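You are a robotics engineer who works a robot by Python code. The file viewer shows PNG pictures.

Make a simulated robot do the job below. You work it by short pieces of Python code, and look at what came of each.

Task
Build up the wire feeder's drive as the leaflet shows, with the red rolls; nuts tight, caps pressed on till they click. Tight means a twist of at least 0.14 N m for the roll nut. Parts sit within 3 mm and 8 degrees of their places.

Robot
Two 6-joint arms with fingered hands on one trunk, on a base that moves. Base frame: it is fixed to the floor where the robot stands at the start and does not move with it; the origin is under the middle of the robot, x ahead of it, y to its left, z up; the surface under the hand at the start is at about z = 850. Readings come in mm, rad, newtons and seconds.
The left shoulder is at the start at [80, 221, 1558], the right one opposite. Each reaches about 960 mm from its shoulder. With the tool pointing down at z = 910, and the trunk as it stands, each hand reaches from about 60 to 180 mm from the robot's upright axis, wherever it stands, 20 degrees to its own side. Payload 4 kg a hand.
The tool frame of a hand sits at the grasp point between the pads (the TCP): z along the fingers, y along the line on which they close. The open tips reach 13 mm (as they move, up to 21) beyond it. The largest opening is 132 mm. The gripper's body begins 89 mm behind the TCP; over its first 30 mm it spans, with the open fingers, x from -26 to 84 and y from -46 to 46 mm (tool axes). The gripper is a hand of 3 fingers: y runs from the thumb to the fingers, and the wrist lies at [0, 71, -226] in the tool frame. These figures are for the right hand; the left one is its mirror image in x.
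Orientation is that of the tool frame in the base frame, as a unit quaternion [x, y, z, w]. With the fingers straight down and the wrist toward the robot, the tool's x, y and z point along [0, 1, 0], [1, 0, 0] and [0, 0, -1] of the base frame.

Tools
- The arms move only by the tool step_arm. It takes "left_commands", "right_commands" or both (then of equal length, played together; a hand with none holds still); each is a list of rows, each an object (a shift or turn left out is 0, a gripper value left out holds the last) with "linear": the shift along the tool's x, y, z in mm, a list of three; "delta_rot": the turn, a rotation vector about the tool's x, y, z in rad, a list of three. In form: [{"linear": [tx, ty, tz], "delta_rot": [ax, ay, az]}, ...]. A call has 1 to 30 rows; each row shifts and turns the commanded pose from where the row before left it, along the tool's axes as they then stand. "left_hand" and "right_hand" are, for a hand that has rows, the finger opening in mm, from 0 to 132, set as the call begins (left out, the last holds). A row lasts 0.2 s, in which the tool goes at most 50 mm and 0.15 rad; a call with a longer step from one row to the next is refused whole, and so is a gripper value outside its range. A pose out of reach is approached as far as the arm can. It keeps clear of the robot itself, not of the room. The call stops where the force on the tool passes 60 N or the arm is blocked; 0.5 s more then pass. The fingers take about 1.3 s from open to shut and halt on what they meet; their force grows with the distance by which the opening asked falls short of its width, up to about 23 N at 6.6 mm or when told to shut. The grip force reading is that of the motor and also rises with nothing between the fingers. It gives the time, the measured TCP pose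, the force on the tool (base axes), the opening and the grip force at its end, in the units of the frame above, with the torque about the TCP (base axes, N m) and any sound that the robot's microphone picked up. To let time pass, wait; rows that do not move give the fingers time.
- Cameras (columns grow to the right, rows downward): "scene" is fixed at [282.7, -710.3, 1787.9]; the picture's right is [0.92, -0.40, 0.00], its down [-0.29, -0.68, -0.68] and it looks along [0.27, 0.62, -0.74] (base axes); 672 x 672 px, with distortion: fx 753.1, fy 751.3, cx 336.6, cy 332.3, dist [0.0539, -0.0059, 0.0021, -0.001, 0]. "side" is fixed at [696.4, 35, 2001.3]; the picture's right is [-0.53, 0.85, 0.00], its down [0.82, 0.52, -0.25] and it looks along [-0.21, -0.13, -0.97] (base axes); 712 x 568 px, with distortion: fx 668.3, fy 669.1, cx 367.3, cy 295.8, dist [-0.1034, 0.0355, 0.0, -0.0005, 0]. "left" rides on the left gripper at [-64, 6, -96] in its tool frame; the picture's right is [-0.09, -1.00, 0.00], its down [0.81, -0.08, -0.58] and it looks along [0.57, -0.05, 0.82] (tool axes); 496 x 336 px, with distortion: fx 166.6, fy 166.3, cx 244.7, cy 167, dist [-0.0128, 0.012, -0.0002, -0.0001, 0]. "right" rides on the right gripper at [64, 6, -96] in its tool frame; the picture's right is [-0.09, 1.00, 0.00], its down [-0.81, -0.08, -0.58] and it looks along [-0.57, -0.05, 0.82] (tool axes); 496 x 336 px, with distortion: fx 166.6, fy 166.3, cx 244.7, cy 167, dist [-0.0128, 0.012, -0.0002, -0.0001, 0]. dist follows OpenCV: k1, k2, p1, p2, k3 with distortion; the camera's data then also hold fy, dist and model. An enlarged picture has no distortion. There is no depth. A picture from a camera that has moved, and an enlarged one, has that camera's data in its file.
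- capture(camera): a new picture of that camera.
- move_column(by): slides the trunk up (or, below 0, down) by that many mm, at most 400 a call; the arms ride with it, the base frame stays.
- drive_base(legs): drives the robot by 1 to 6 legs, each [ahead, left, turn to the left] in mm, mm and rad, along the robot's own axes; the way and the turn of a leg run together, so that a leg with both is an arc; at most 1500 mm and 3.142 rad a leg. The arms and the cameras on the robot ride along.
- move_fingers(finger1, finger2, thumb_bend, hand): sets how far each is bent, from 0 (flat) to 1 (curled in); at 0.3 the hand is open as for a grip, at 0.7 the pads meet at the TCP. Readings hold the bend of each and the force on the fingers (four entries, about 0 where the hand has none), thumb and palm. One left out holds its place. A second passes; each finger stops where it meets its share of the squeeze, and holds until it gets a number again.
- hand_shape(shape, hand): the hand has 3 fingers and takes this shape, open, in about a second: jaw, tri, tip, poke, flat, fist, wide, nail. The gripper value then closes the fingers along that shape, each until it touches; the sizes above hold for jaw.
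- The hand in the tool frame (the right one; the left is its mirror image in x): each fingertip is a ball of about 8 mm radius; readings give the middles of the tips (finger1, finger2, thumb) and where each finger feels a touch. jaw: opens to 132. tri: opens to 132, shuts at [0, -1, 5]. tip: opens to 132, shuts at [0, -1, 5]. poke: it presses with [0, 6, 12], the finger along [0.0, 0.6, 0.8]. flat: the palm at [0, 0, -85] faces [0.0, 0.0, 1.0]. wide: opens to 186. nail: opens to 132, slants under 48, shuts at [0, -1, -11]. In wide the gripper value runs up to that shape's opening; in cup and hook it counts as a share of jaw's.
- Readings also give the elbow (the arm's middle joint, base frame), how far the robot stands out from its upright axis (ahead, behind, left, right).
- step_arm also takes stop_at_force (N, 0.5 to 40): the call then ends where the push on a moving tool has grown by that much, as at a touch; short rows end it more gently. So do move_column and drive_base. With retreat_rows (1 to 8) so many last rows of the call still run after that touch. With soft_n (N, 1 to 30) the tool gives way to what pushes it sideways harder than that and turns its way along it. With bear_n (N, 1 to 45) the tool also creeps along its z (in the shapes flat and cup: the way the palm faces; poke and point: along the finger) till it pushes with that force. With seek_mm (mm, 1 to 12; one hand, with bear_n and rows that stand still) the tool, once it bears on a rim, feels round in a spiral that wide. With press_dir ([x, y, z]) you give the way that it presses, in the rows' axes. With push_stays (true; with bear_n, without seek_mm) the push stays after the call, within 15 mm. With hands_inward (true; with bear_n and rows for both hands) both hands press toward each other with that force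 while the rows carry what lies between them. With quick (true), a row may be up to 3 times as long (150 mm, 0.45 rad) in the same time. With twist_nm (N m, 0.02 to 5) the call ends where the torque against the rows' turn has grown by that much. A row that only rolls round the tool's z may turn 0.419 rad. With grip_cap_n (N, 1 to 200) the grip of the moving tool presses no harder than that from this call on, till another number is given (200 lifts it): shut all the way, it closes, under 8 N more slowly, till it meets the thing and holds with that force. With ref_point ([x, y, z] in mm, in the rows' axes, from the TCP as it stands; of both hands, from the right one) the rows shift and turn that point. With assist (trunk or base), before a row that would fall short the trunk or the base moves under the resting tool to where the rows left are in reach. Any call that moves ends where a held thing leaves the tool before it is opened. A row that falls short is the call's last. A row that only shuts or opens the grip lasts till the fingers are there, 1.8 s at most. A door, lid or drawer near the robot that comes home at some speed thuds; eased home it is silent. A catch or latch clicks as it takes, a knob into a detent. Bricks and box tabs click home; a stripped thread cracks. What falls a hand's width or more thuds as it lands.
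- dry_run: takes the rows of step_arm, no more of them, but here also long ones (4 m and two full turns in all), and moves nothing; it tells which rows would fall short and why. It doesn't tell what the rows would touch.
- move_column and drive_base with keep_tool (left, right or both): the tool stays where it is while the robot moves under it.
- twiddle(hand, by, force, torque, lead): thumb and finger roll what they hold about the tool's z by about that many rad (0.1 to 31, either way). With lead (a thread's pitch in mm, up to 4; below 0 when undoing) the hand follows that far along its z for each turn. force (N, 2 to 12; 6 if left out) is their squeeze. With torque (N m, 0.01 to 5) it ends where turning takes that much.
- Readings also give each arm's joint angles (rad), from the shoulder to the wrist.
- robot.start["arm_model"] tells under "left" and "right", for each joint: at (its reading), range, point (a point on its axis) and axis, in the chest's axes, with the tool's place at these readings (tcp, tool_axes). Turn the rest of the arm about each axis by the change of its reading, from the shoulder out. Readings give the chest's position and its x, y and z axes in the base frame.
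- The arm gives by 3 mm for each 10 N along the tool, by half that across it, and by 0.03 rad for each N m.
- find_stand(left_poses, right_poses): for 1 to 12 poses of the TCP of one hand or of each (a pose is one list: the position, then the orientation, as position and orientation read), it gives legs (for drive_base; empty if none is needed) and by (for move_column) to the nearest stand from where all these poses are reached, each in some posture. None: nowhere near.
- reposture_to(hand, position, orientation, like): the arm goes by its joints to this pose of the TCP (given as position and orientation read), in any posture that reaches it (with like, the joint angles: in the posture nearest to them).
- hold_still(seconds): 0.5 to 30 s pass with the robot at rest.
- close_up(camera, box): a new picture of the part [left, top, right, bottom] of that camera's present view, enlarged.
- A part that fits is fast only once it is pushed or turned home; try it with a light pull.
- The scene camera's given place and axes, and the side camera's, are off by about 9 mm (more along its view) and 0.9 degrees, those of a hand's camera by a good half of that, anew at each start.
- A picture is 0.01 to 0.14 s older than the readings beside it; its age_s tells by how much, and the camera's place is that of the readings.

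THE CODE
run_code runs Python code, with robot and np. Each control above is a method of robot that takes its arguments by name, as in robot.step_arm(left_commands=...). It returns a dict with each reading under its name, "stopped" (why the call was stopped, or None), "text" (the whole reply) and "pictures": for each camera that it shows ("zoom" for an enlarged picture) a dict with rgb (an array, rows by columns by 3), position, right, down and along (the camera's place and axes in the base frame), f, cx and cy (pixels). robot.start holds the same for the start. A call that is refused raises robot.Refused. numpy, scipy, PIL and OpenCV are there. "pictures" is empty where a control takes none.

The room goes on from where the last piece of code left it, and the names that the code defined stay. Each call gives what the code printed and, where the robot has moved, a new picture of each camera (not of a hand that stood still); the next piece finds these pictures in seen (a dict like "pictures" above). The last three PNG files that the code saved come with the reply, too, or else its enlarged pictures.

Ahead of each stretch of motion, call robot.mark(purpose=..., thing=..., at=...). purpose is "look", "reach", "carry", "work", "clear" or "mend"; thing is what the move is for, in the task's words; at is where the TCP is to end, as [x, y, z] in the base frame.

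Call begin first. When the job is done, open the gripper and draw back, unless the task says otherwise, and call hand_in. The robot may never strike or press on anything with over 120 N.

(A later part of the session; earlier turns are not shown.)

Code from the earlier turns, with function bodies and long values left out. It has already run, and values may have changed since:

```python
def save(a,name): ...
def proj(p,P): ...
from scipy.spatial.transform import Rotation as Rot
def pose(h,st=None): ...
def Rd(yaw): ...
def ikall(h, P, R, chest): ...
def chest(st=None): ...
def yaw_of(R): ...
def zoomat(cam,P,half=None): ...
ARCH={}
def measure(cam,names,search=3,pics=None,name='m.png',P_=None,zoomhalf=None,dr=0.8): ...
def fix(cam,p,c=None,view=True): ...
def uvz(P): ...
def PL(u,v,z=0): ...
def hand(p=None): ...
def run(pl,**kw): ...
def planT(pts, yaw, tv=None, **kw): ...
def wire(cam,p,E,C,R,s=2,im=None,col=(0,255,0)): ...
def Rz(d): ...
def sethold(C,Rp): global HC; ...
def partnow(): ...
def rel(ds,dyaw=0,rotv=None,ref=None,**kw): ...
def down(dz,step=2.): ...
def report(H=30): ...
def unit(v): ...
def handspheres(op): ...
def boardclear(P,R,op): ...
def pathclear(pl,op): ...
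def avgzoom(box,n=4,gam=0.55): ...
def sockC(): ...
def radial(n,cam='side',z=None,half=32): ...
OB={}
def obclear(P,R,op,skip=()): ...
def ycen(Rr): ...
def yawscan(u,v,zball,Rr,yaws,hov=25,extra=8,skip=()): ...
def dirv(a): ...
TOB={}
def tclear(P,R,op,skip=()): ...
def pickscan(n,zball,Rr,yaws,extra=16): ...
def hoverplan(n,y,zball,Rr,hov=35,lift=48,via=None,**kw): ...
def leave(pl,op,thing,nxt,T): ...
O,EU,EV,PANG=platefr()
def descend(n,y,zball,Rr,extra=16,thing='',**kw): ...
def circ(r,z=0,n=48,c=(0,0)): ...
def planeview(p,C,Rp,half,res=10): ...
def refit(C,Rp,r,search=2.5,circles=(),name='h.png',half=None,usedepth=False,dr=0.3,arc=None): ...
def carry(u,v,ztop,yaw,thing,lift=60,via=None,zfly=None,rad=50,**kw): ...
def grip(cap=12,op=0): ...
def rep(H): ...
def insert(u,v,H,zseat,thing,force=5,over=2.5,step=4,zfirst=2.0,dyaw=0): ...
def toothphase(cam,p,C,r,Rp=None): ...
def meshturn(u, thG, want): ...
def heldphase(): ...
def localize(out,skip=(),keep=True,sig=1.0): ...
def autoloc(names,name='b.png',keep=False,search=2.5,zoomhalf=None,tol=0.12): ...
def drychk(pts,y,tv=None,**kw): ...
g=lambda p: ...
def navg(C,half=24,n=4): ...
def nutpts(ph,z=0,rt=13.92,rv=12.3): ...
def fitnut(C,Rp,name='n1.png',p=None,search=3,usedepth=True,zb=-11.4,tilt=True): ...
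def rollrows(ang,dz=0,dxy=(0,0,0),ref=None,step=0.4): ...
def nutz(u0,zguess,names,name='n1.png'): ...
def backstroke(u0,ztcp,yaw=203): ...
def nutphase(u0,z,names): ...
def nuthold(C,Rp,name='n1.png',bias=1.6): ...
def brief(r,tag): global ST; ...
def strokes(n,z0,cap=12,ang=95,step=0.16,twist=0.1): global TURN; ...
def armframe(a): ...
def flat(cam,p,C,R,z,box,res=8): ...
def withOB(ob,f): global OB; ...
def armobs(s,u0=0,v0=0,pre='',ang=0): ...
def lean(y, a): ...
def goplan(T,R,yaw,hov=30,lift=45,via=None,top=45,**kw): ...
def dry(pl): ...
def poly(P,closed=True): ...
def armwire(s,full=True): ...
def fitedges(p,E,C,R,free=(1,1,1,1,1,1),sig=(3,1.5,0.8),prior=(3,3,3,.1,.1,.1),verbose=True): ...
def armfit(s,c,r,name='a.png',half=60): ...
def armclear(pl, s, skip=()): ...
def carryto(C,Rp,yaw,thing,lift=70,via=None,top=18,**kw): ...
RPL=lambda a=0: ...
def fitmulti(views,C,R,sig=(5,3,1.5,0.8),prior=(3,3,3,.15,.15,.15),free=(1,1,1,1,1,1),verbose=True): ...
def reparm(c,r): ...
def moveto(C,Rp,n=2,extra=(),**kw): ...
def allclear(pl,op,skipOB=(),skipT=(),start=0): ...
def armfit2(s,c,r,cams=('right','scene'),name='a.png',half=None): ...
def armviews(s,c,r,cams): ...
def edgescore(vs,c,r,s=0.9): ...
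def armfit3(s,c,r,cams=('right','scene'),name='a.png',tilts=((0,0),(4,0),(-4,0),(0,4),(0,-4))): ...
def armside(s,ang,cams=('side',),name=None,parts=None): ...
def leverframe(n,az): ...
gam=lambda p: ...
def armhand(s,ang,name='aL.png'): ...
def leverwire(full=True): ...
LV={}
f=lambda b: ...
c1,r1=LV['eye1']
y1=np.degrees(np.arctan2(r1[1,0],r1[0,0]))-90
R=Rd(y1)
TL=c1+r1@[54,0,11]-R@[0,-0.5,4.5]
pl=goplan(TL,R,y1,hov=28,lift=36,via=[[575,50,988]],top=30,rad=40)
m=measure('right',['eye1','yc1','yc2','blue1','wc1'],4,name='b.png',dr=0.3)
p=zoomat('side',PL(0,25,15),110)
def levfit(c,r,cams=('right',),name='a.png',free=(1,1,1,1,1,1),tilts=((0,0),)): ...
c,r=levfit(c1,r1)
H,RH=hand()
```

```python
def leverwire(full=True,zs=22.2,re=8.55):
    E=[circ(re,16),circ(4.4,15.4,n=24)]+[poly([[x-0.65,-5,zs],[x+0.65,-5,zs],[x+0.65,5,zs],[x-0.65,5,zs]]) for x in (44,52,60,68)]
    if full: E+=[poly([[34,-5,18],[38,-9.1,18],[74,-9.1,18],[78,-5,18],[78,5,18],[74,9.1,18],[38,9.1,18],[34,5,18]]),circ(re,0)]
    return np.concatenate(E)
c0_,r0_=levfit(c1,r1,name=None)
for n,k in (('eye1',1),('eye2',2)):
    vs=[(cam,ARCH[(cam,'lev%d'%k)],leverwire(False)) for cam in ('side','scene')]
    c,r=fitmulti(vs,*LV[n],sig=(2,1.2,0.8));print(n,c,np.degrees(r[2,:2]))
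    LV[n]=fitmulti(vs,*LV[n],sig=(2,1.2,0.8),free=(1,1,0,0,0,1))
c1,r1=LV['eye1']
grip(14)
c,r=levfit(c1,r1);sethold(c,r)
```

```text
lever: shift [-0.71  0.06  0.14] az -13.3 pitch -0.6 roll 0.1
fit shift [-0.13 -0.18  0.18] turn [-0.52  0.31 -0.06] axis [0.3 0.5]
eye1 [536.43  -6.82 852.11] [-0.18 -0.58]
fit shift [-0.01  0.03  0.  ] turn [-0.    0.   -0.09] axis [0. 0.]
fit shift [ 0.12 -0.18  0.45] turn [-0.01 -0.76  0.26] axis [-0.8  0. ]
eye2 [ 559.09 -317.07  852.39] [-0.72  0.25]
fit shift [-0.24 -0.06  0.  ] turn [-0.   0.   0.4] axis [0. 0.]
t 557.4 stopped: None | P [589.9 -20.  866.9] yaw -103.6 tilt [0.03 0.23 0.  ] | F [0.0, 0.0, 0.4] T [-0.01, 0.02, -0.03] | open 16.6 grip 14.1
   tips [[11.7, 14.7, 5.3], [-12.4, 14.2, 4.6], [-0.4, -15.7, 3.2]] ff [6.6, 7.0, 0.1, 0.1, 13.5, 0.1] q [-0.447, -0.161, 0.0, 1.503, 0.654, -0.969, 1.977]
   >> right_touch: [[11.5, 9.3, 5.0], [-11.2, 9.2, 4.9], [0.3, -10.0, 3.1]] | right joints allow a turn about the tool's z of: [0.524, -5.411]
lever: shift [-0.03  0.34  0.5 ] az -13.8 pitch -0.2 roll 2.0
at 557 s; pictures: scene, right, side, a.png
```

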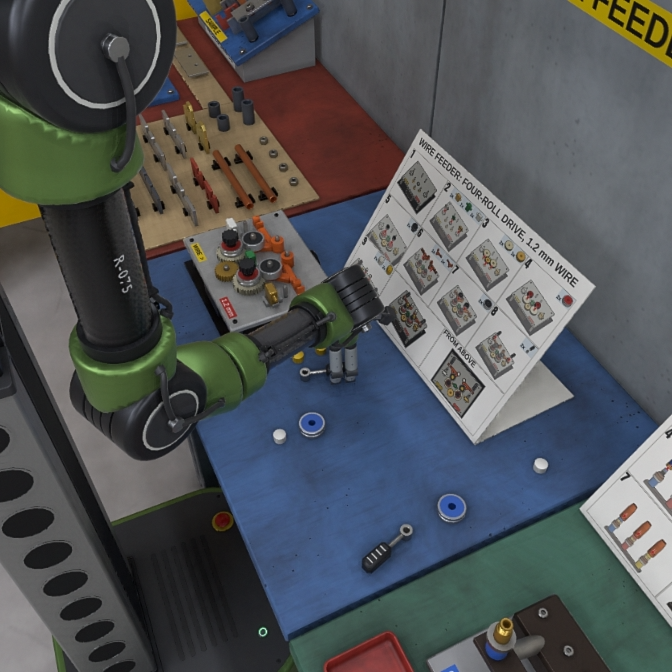

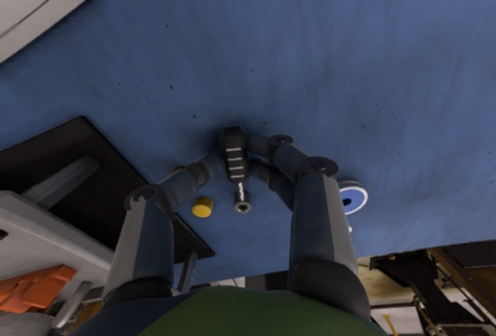

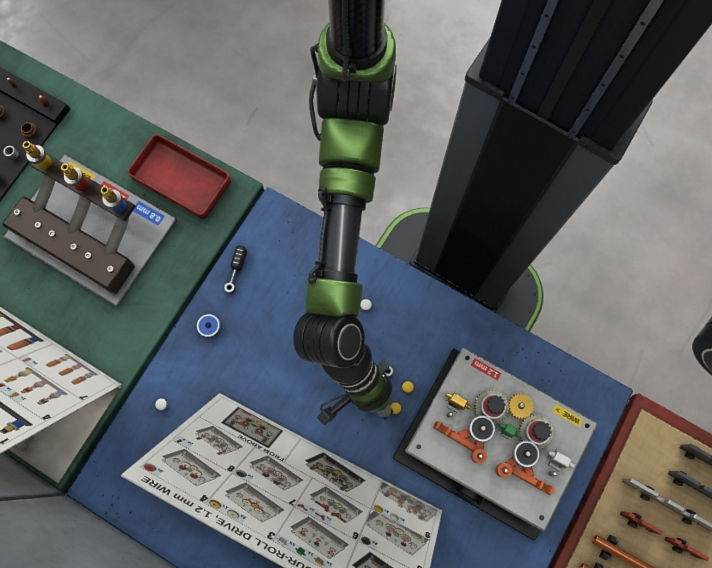

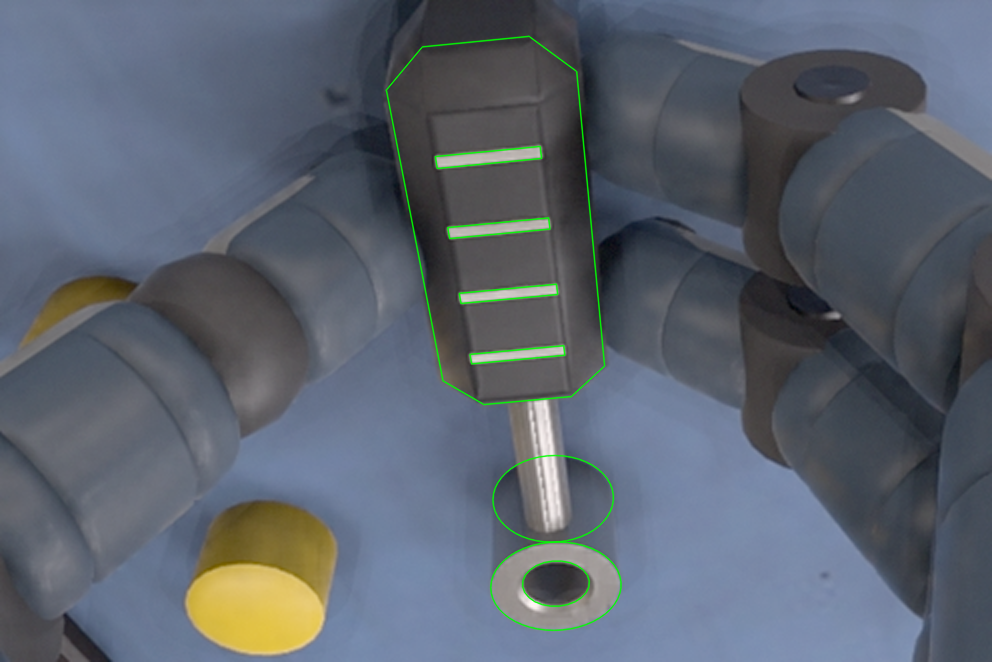

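```python
TOB.pop('eye1',None)
pl=carryto(PL(-91.7,24.2,30),Rz(PANG),-88,'tension lever',lift=85,via=[[596,90,995]],top=24,rad=50)
dry(pl);allclear(pl,17);print(pathclear(pl,17));print([tuple(int(a) for a in uvz(P)) for P in pl['Ps']])
robot.mark(purpose='carry',thing='tension lever',at=list(pl['T']))
run(pl)
m=measure('right',['pvL','pvR','sBL','sFL','tpL'],3,name='b.png',dr=0.3)
```

```text
plan right: 12 rows, L 418, tilt max 0 deg, worst margin (np.float64(0.61), 6, 7), ik err 0.0, q end [-0.98  0.5   0.    0.95  0.47 -0.94  2.33]
target [600.87 299.97 968.48] -87.59627191861344 [-2.01  0.04  0.  ]
12 every row is in reach
clear: plate (16.9, 'L_f1') 12 table (18.2, 'yc2') 0 [69.8, 69.5, 69.5, 69.5, 69.2, 69.7, 72.0, 70.4, 70.2]
(75.2, 360.0)
[(228, 56, -55), (228, 56, -36), (227, 56, -2), (206, 58, 33), (168, 62, 52), (127, 66, 64), (85, 69, 70), (42, 71, 70), (0, 74, 69), (-42, 76, 69), (-77, 78, 66), (-91, 79, 55), (-91, 79, 44)]
t 560.2 stopped: None | P [600.2 300.7 968.5] yaw -87.4 tilt [-2.17 -0.28 -0.  ] | F [1.1, -0.6, -0.8] T [0.01, -0.01, 0.04] | open 16.6 grip 14.0
   tips [[11.7, 14.7, 5.3], [-12.4, 14.2, 4.6], [0.2, -17.8, 2.5]] ff [6.2, 6.8, 0.1, 0.0, 13.0, 0.0] q [-0.991, 0.494, 0.0, 0.97, 0.456, -0.951, 2.342]
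   >> right_touch: [[12.1, 8.1, 5.0], [-11.5, 8.7, 4.6], [-0.1, -9.9, 2.4]] | right joints allow a turn about the tool's z of: [0.349, -0.873]
at 560 s; pictures: scene, right, side, b.png
```

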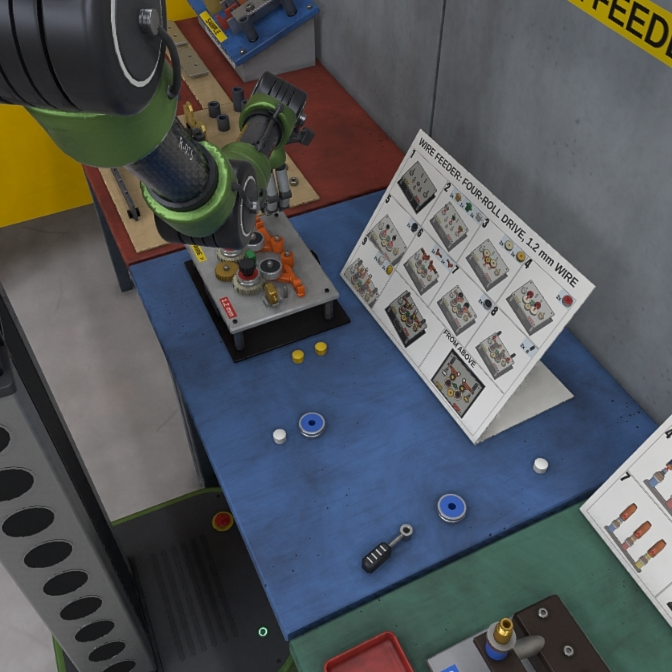

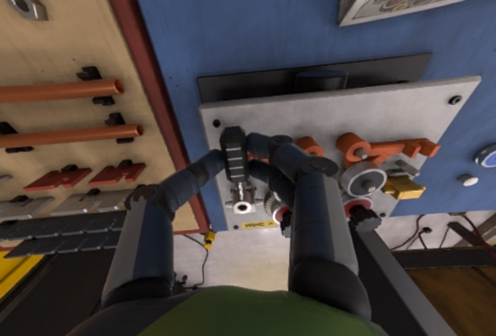

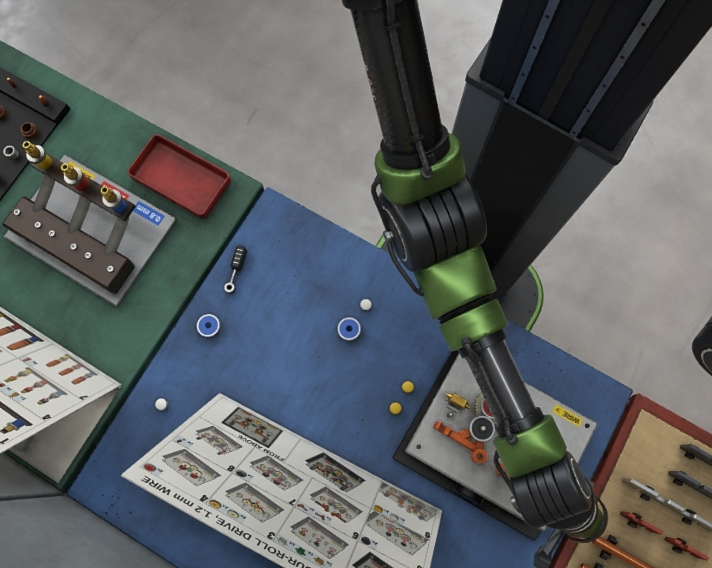

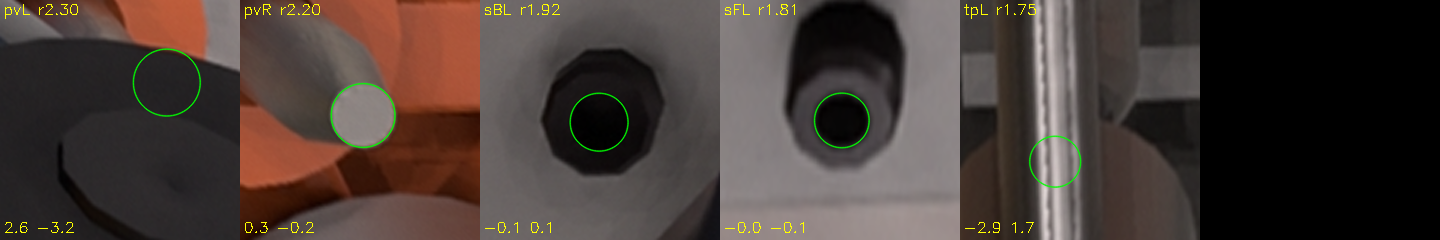

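```python
m.update(measure('right',['sBR','tpR'],3,name='b.png',dr=0.3))
localize(m,skip=['pvL','tpL'],keep=False)
def replev(c,r):
    print('eye bottom',uvz(c),'rod at fork',uvz(c+r@[25,0,12]),'handle end',uvz(c+r@[78,0,0]),'az %.1f'%(np.degrees(np.arctan2(r[1,0],r[0,0]))-PANG))
c,r=partnow();c,r=levfit(c,r,tilts=((0,0),(0,3),(0,-3),(4,0),(-4,0)));replev(c,r)
```

```text
view [-0.02 -0.05  0.26 -0.31 -0.49  1.04] resid {'pvR': 1.0, 'sBL': 1.2, 'sFL': 0.4, 'sBR': 0.9, 'tpR': 0.8}
[(np.float64(0.4233), [0.2, 0.2]), (np.float64(0.4233), [0.2, 0.1]), (np.float64(0.4233), [0.2, 0.2]), (np.float64(0.4231), [0.3, 0.4]), (np.float64(0.4231), [0.4, 0.3])]
lever: shift [ 0.07  0.42 -0.29] az 2.2 pitch 0.2 roll 0.2
eye bottom [-92.92  22.14  30.22] rod at fork [-92.94  47.09  42.32] handle end [-93.13 100.14  30.54] az 0.2
at 560 s; pictures: b.png, a.png
```

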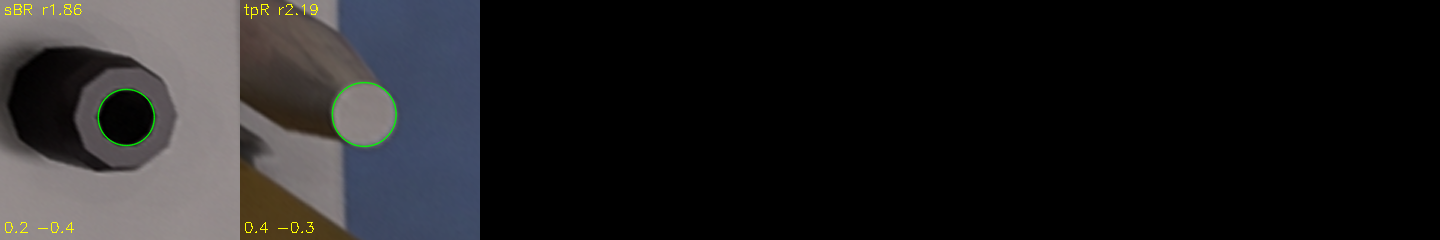

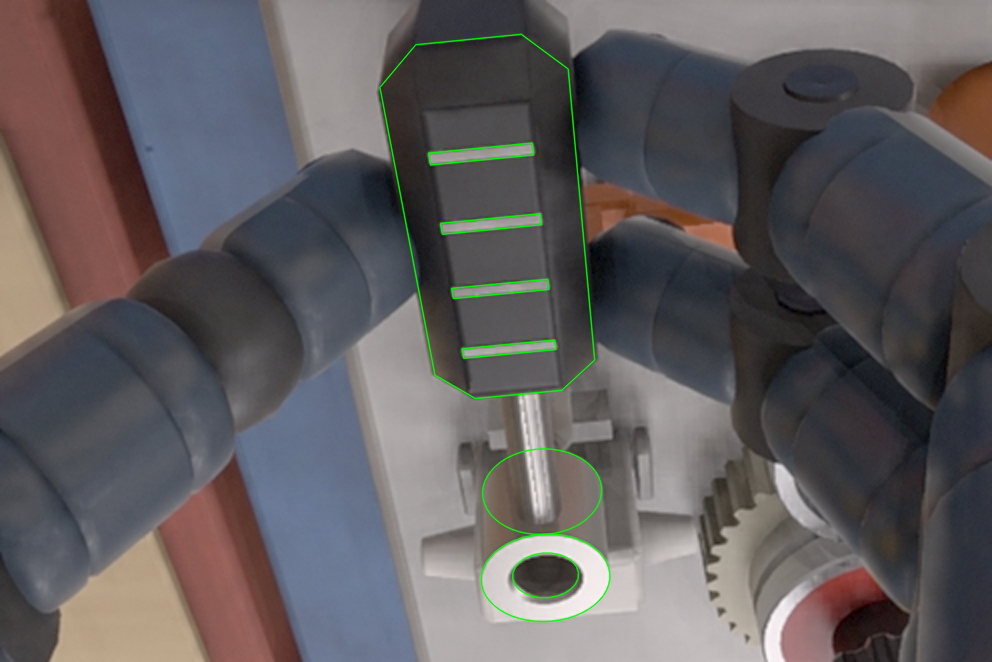

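```python
sethold(c,r)
robot.mark(purpose='carry',thing='tension lever',at=list(pose('right')[0]-[0,0,30]))
moveto(PL(-91.7,24.2,26),Rz(PANG),n=2,extra=down(27,3),stop_at_force=3)
autoloc(['pvR','sBL','sFL','sBR'],name=None)
c,r=partnow();c,r=levfit(c,r,tilts=((0,0),(0,3),(0,-3)));replev(c,r);sethold(c,r)
```

```text
t 562.3 stopped: stopped in row 8 (right hand): the force on the tool changed by as much as was asked; the commanded pose now lies on the row's line, as far along as the tool got | P [602.5 300.  955.3] yaw -87.4 tilt [-2.17 -0.39 -0.  ] | F [1.5, -0.2, 1.2] T [0.01, 0.05, -0.03] | open 16.9 grip 14.0
   tips [[11.7, 14.7, 5.3], [-12.4, 14.2, 4.6], [0.2, -17.8, 2.5]] ff [6.0, 7.7, 0.1, 0.1, 13.6, 0.1] q [-0.986, 0.504, 0.0, 0.911, 0.475, -0.909, 2.311]
   >> right_touch: [[11.7, 9.5, 5.0], [-10.9, 7.6, 4.6], [-0.2, -10.1, 2.8]] | right joints allow a turn about the tool's z of: [0.349, -0.698] | stopped in row 8 (right hand): the force on the tool changed by as much as was asked; the commanded pose now lies on the row's line, as far along as the tool got
dropped sBL
view [ 0.57  0.2  -0.01  0.16  0.19 -0.52] resid {'pvR': 0.9, 'sFL': 0.3, 'sBR': 0.5}
[(np.float64(0.4535), [-3.2, -0.5]), (np.float64(0.4534), [-3.2, -0.4]), (np.float64(0.4529), [-3.3, -0.5])]
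lever: shift [-0.42 -0.1   3.55] az 2.1 pitch -3.2 roll -0.5
eye bottom [-91.85  23.44  20.51] rod at fork [-91.98  49.07  31.11] handle end [-91.95 101.32  16.2 ] az 0.1
at 562 s; pictures: scene, right, side, a.png
```

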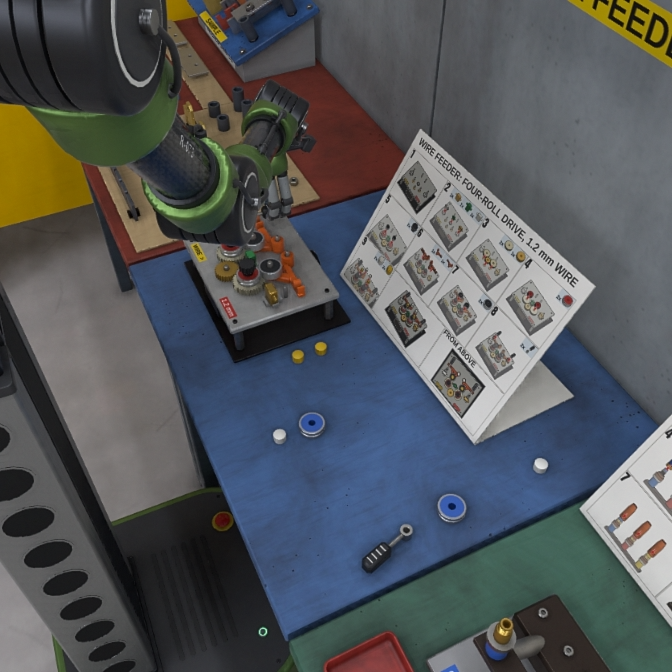

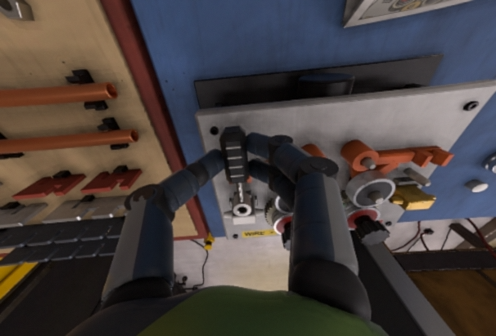

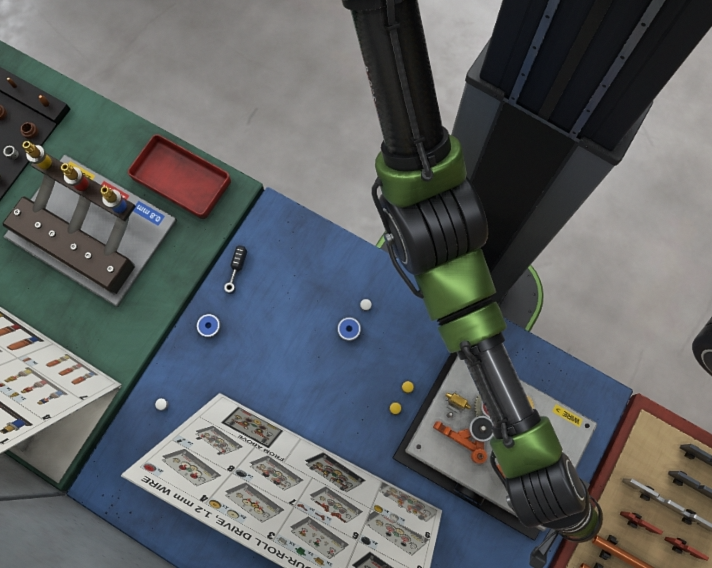

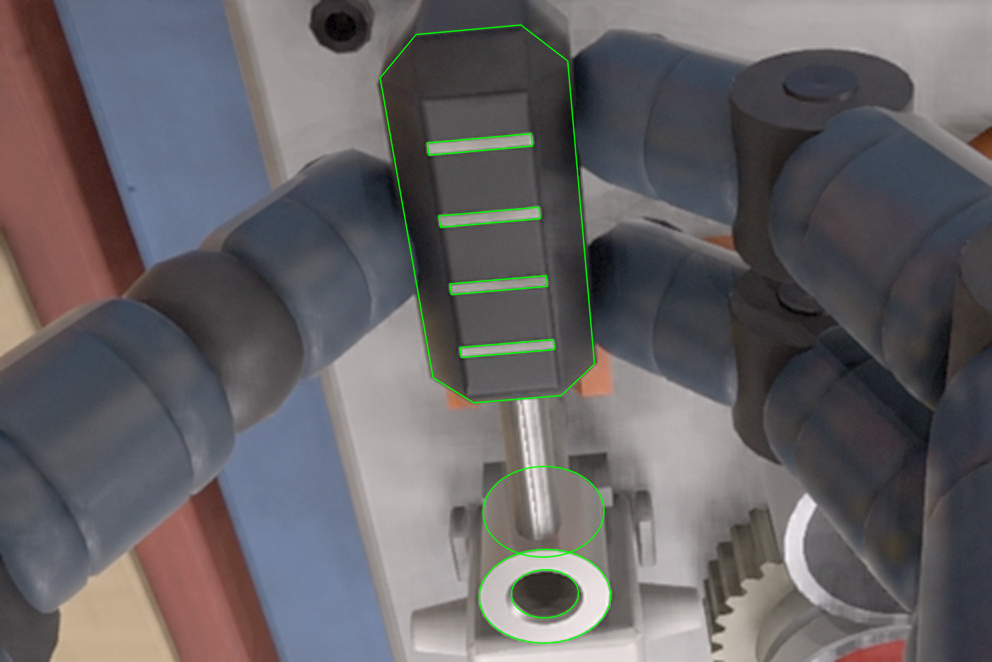

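```python
moveto(PL(-91.7,24.35,20.6),Rz(PANG)@Rot.from_rotvec([0,np.radians(0.9),0]).as_matrix(),n=2,stop_at_force=4)
autoloc(['pvR','sFL','sBR'],name=None)
c,r=partnow();c,r=levfit(c,r,tilts=((0,0),(0,-3)));replev(c,r);sethold(c,r)
```

```text
t 563.1 stopped: None | P [601.7 299.7 956.8] yaw -87.4 tilt [-1.67 -1.99 -0.  ] | F [0.7, -0.3, -0.3] T [0.02, 0.02, -0.02] | open 16.9 grip 14.2
   tips [[11.7, 14.7, 5.3], [-12.4, 14.2, 4.6], [0.2, -17.8, 2.5]] ff [6.2, 7.2, 0.0, 0.1, 13.8, 0.0] q [-0.997, 0.482, 0.0, 0.953, 0.445, -0.901, 2.325]
   >> right_touch: [[11.4, 9.4, 5.3], [-11.3, 8.4, 5.1], [0.8, -9.7, 3.1]] | right joints allow a turn about the tool's z of: [0.349, -0.873]
view [ 0.98 -0.08 -0.29  0.26  0.39 -0.79] resid {'pvR': 0.7, 'sFL': 0.2, 'sBR': 0.5}
[(np.float64(0.4563), [-1.2, -0.0]), (np.float64(0.4562), [-1.3, -0.0])]
lever: shift [ 0.05  0.41 -0.12] az 1.6 pitch -1.2 roll -0.0
eye bottom [-91.79  23.57  20.37] rod at fork [-91.62  48.81  31.85] handle end [-91.24 101.55  18.74] az -0.4
at 563 s; pictures: scene, side, a.png
```

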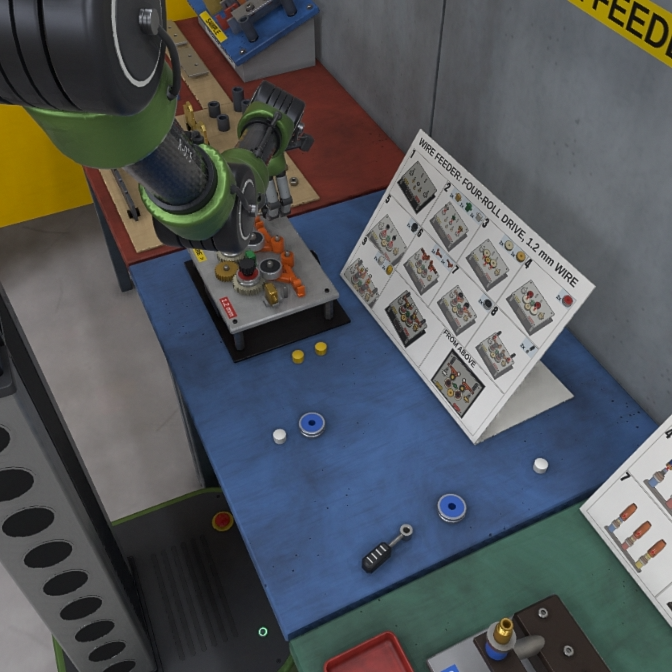

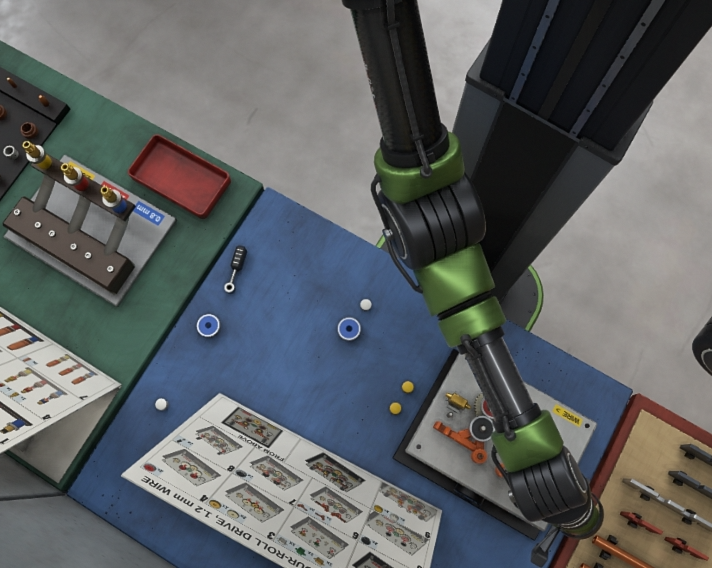

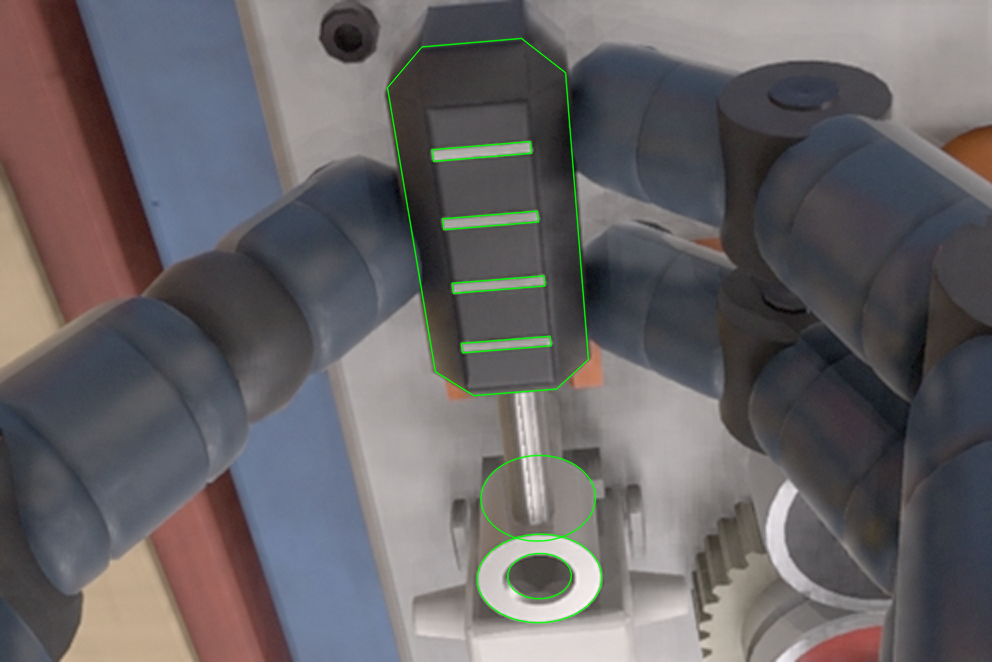

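```python
rel([1.1*EV+[0,0,0.3]]+[[0,0,-1.5]]*2+down(18.3,3),stop_at_force=2.5)
autoloc(['pvR','sFL','sBR'],name=None)
c,r=partnow();c,r=levfit(c,r,tilts=((0,0),(0,-3),(0,3)));replev(c,r);sethold(c,r)
```

```text
t 565.4 stopped: stopped in row 9 (right hand): the force on the tool changed by as much as was asked; the commanded pose now lies on the row's line, as far along as the tool got | P [602.2 299.9 945.3] yaw -87.4 tilt [-1.67 -2.1  -0.  ] | F [-2.2, 0.2, -0.8] T [0.01, 0.01, -0.06] | open 16.4 grip 14.0
   tips [[11.7, 14.7, 5.3], [-12.4, 14.2, 4.6], [0.2, -17.8, 2.5]] ff [6.6, 6.4, 0.0, 0.0, 13.7, 0.0] q [-0.995, 0.497, 0.0, 0.888, 0.464, -0.857, 2.295]
   >> right_touch: [[11.9, 8.8, 5.5], [-11.0, 7.8, 4.8], [0.8, -10.7, 2.8]] | right joints allow a turn about the tool's z of: [0.349, -0.698] | stopped in row 9 (right hand): the force on the tool changed by as much as was asked; the commanded pose now lies on the row's line, as far along as the tool got
view [ 0.4  -0.45  0.04  1.03  0.08 -0.77] resid {'pvR': 0.7, 'sFL': 0.4, 'sBR': 0.5}
[(np.float64(0.4862), [-0.3, 0.8]), (np.float64(0.4861), [-0.3, 0.8]), (np.float64(0.3322), [-7.0, 1.8])]
lever: shift [-0.03  0.37 -0.98] az 1.5 pitch -0.3 roll 0.8
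eye bottom [-91.98  24.66   6.74] rod at fork [-91.6   49.71  18.63] handle end [-91.34 102.65   6.39] az -0.5
at 565 s; pictures: scene, right, side, a.png
```

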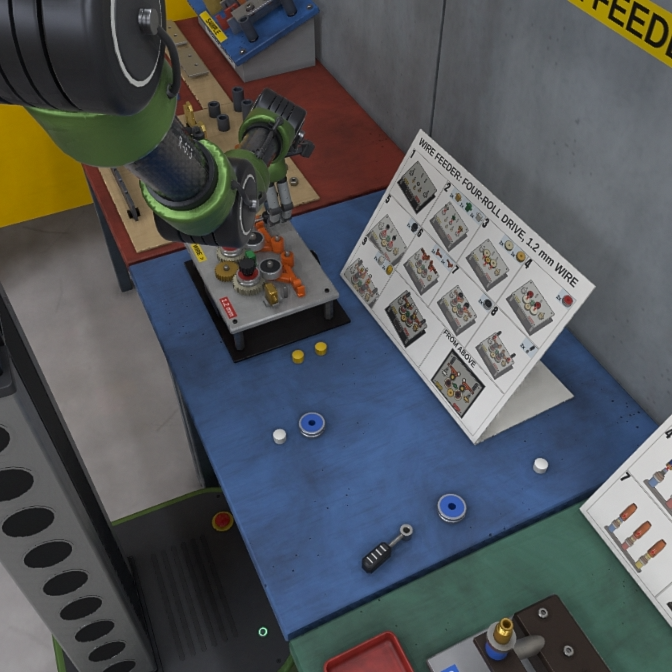

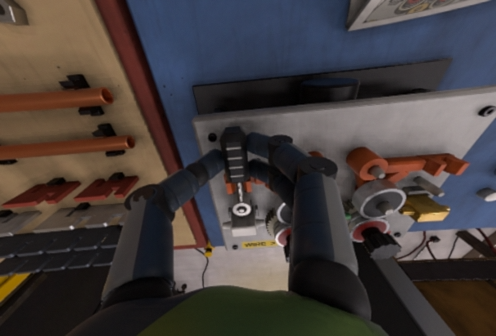

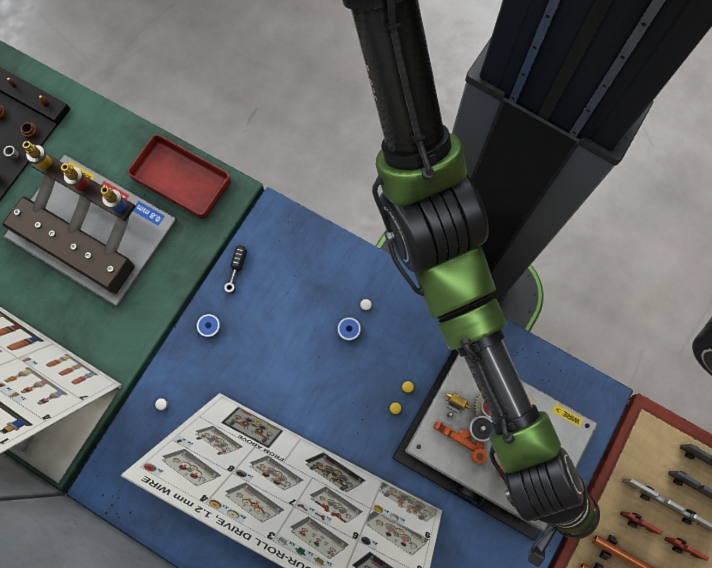

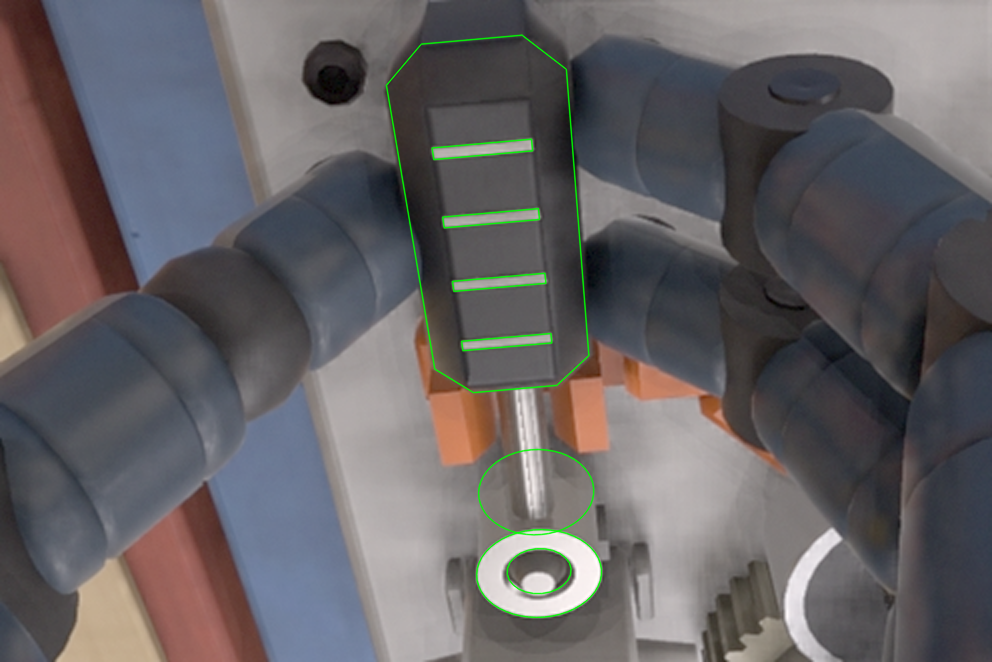

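```python
rel([-0.6*EV-[0,0,1]]+down(7.2,2),stop_at_force=4)
autoloc(['pvR','sFL','sBR'],name=None)
c,r=partnow();c,r=levfit(c,r,tilts=((0,0),(0,-3),(0,3)));replev(c,r);sethold(c,r)
```

```text
t 566.9 stopped: None | P [603.1 300.2 935.5] yaw -87.4 tilt [-1.67 -2.1  -0.  ] | F [-2.2, -0.1, 1.5] T [0.06, 0.0, -0.02] | open 17.1 grip 14.2
   tips [[11.7, 14.7, 5.3], [-12.4, 14.2, 4.6], [0.2, -17.8, 2.5]] ff [7.2, 6.2, 0.1, 0.0, 13.7, 0.0] q [-0.995, 0.511, 0.0, 0.843, 0.478, -0.829, 2.274]
   >> right_touch: [[11.2, 8.3, 4.4], [-11.3, 7.5, 5.3], [-0.4, -11.6, 3.0]] | right joints allow a turn about the tool's z of: [0.349, -0.698]
skipped ['sBR']
view [ 0.19  0.15 -0.01  0.25  0.31  0.39] resid {'pvR': 0.1, 'sFL': 0.2}
[(np.float64(0.3927), [-0.5, 0.2]), (np.float64(0.3926), [-0.6, 0.1]), (np.float64(0.3923), [-0.7, 0.1])]
lever: shift [ 0.05 -0.72  0.89] az 2.6 pitch -0.5 roll 0.2
eye bottom [-92.03  24.84   0.38] rod at fork [-92.25  49.95  12.15] handle end [-92.82 102.84  -0.33] az 0.6
at 567 s; pictures: scene, right, side, a.png
```

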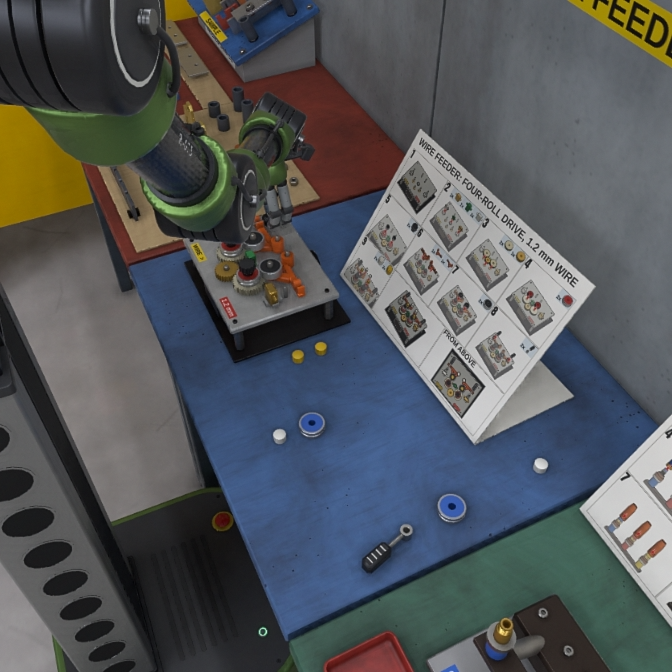

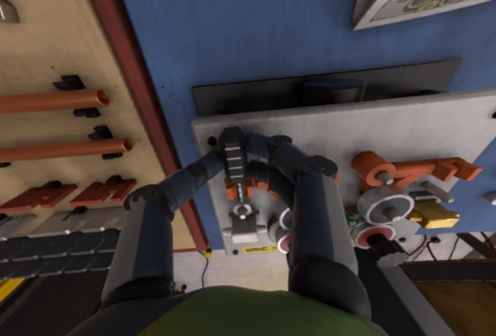

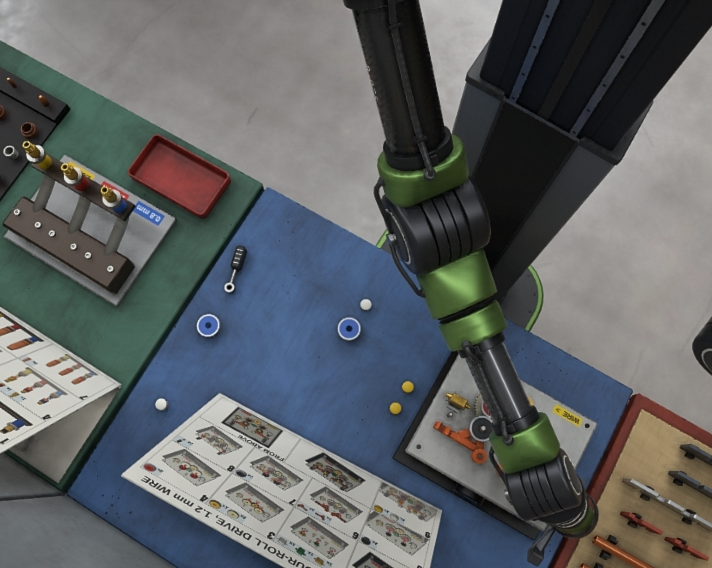

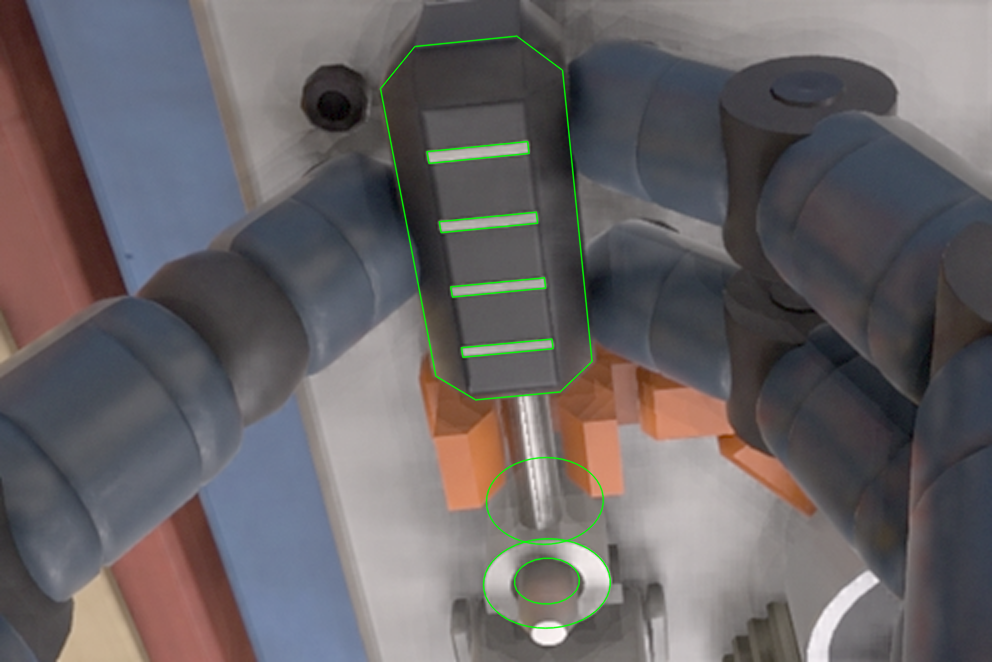

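```python
OB['levL']=('b',-92,80.5,9.2,22,0,22,0);OB['eyeL']=('c',-92,24.3,8.5,0,16)
c2,r2=LV['eye2'];y2=np.degrees(np.arctan2(r2[1,0],r2[0,0]))-90+360;R=Rd(y2);TL=c2+r2@[52,0,11]-R@[0,-0.5,4.5];print(y2,TL)
pl=goplan(TL,R,y2,hov=28,lift=48,via=[[580,60,988],[535,-200,950]],top=25,rad=35,marg=0.06)
dry(pl);allclear(pl,28,(),('eye2',));print(pathclear(pl,28))
print([(tuple(int(a) for a in P),int(yaw_of(R)[0]),int(np.degrees(np.arccos(-R[2,2])))) for P,R in zip(pl['Ps'],pl['Rs'])])
```

```text
108.31426055958727 [ 509.22 -332.81  867.43]
plan right: 32 rows, L 703, tilt max 23 deg, worst margin (np.float64(0.06), 5, 17), ik err 0.0, q end [ 0.25 -0.45  0.    1.8  -0.67 -1.04 -1.89]
32 every row is in reach
clear: plate (3.9, 'L_bar') 0 table (2.4, 'plate') 0 [3.9, 4.2, 4.3, 6.5, 9.9, 15.8, 22.6, 24.4, 25.1]
(109.6, 270.1)
[((603, 300, 935), -87, 2), ((603, 300, 954), -87, 2), ((602, 291, 977), -82, 2), ((600, 268, 983), -75, 2), ((598, 244, 984), -68, 2), ((596, 220, 984), -61, 2), ((593, 196, 984), -53, 2), ((591, 172, 984), -46, 2), ((589, 148, 984), -39, 2), ((587, 125, 985), -32, 3), ((585, 105, 985), -26, 6), ((584, 85, 985), -20, 11), ((581, 65, 984), -14, 15), ((578, 44, 983), -7, 18), ((575, 22, 980), -1, 20), ((571, 0, 977), 5, 22), ((567, -22, 973), 12, 22), ((563, -44, 970), 19, 23), ((559, -67, 967), 26, 23), ((555, -89, 963), 33, 22), ((552, -111, 960), 40, 22), ((548, -133, 957), 47, 20), ((544, -154, 954), 53, 18), ((541, -174, 951), 60, 15), ((537, -194, 948), 66, 12), ((534, -212, 944), 72, 7), ((530, -231, 940), 78, 3), ((526, -252, 935), 84, 1), ((522, -275, 930), 92, 0), ((517, -298, 925), 99, 0), ((513, -321, 918), 106, 0), ((511, -332, 904), 108, 0), ((511, -332, 893), 108, 0)]
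at 567 s; pictures: scene, side
```

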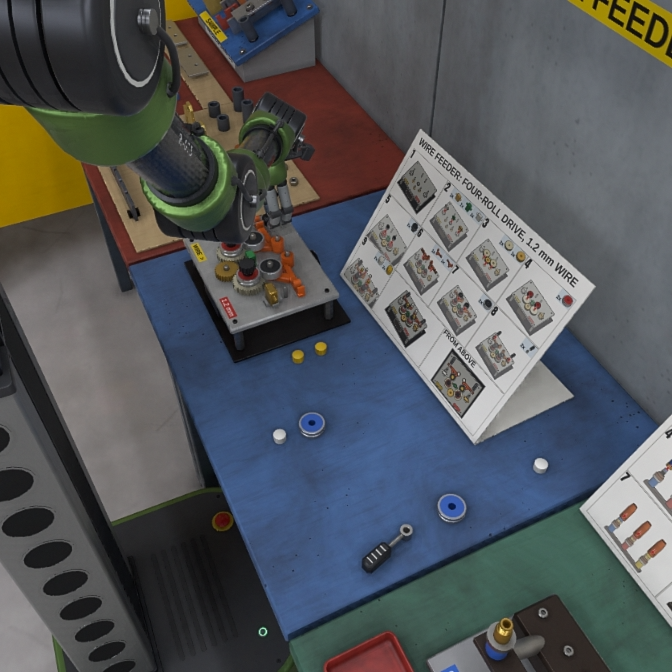

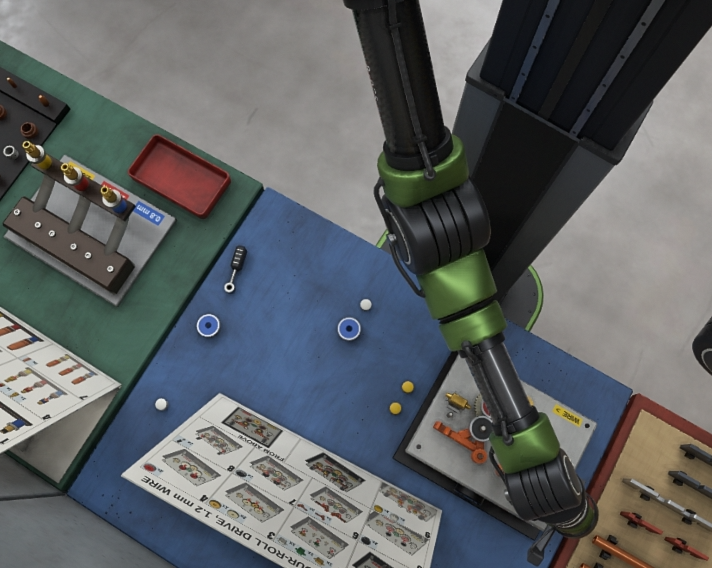

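```python
pl=goplan(TL,R,y2,hov=28,lift=48,via=[[580,60,988],[535,-200,950]],top=25,rad=35,marg=0.06,w=0.147,d0=34,d1=15)
allclear(pl,28,(),('eye2',))
leave(pl,29,'tension lever','tension lever',TL)
m=measure('right',['eye2','blue2','wc2'],4,name='b.png',dr=0.3)
p=zoomat('scene',PL(-70,45,12),70);save((255*(p['rgb']/255)**0.8).astype(np.uint8),'s1.png')
p=zoomat('side',PL(0,35,15),115);save((255*(p['rgb']/255)**0.8).astype(np.uint8),'s2.png')
```

```text
plan right: 28 rows, L 703, tilt max 22 deg, worst margin (np.float64(0.06), 5, 14), ik err 0.0, q end [ 0.25 -0.45  0.    1.8  -0.67 -1.04 -1.89]
clear: plate (3.9, 'L_bar') 0 table (2.4, 'plate') 0 [3.9, 4.2, 4.4, 6.7, 10.2, 16.6, 24.1, 25.6, 22.8]
t 568.4 stopped: None | P [603.2 300.5 935.3] yaw -87.4 tilt [-1.67 -2.1  -0.  ] | F [0.3, 0.7, -1.0] T [0.02, 0.01, 0.01] | open 29.2 grip 0.0
   tips [[12.0, 22.8, 4.9], [-11.6, 21.6, 5.3], [0.0, -23.1, 4.0]] ff [0.0, 0.1, 0.1, 0.1, 0.1, 0.0] q [-0.995, 0.511, 0.0, 0.841, 0.476, -0.827, 2.274]
   >> right joints allow a turn about the tool's z of: [0.349, -0.698]
t 575.2 stopped: None | P [ 508.7 -332.   892.7] yaw 107.9 tilt [-0.13  0.1   0.  ] | F [0.1, -0.2, 0.8] T [0.0, 0.02, 0.0] | open 29.2 grip 0.0
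   tips [[12.0, 22.8, 4.9], [-11.6, 21.6, 5.3], [0.1, -24.3, 2.9]] ff [0.0, 0.1, 0.0, 0.1, 0.0, 0.0] q [0.237, -0.468, 0.0, 1.812, -0.686, -1.047, -1.857]
   >> right joints allow a turn about the tool's z of: [1.571, -0.175]
at 575 s; pictures: scene, right, side, b.png, s1.png, s2.png
```

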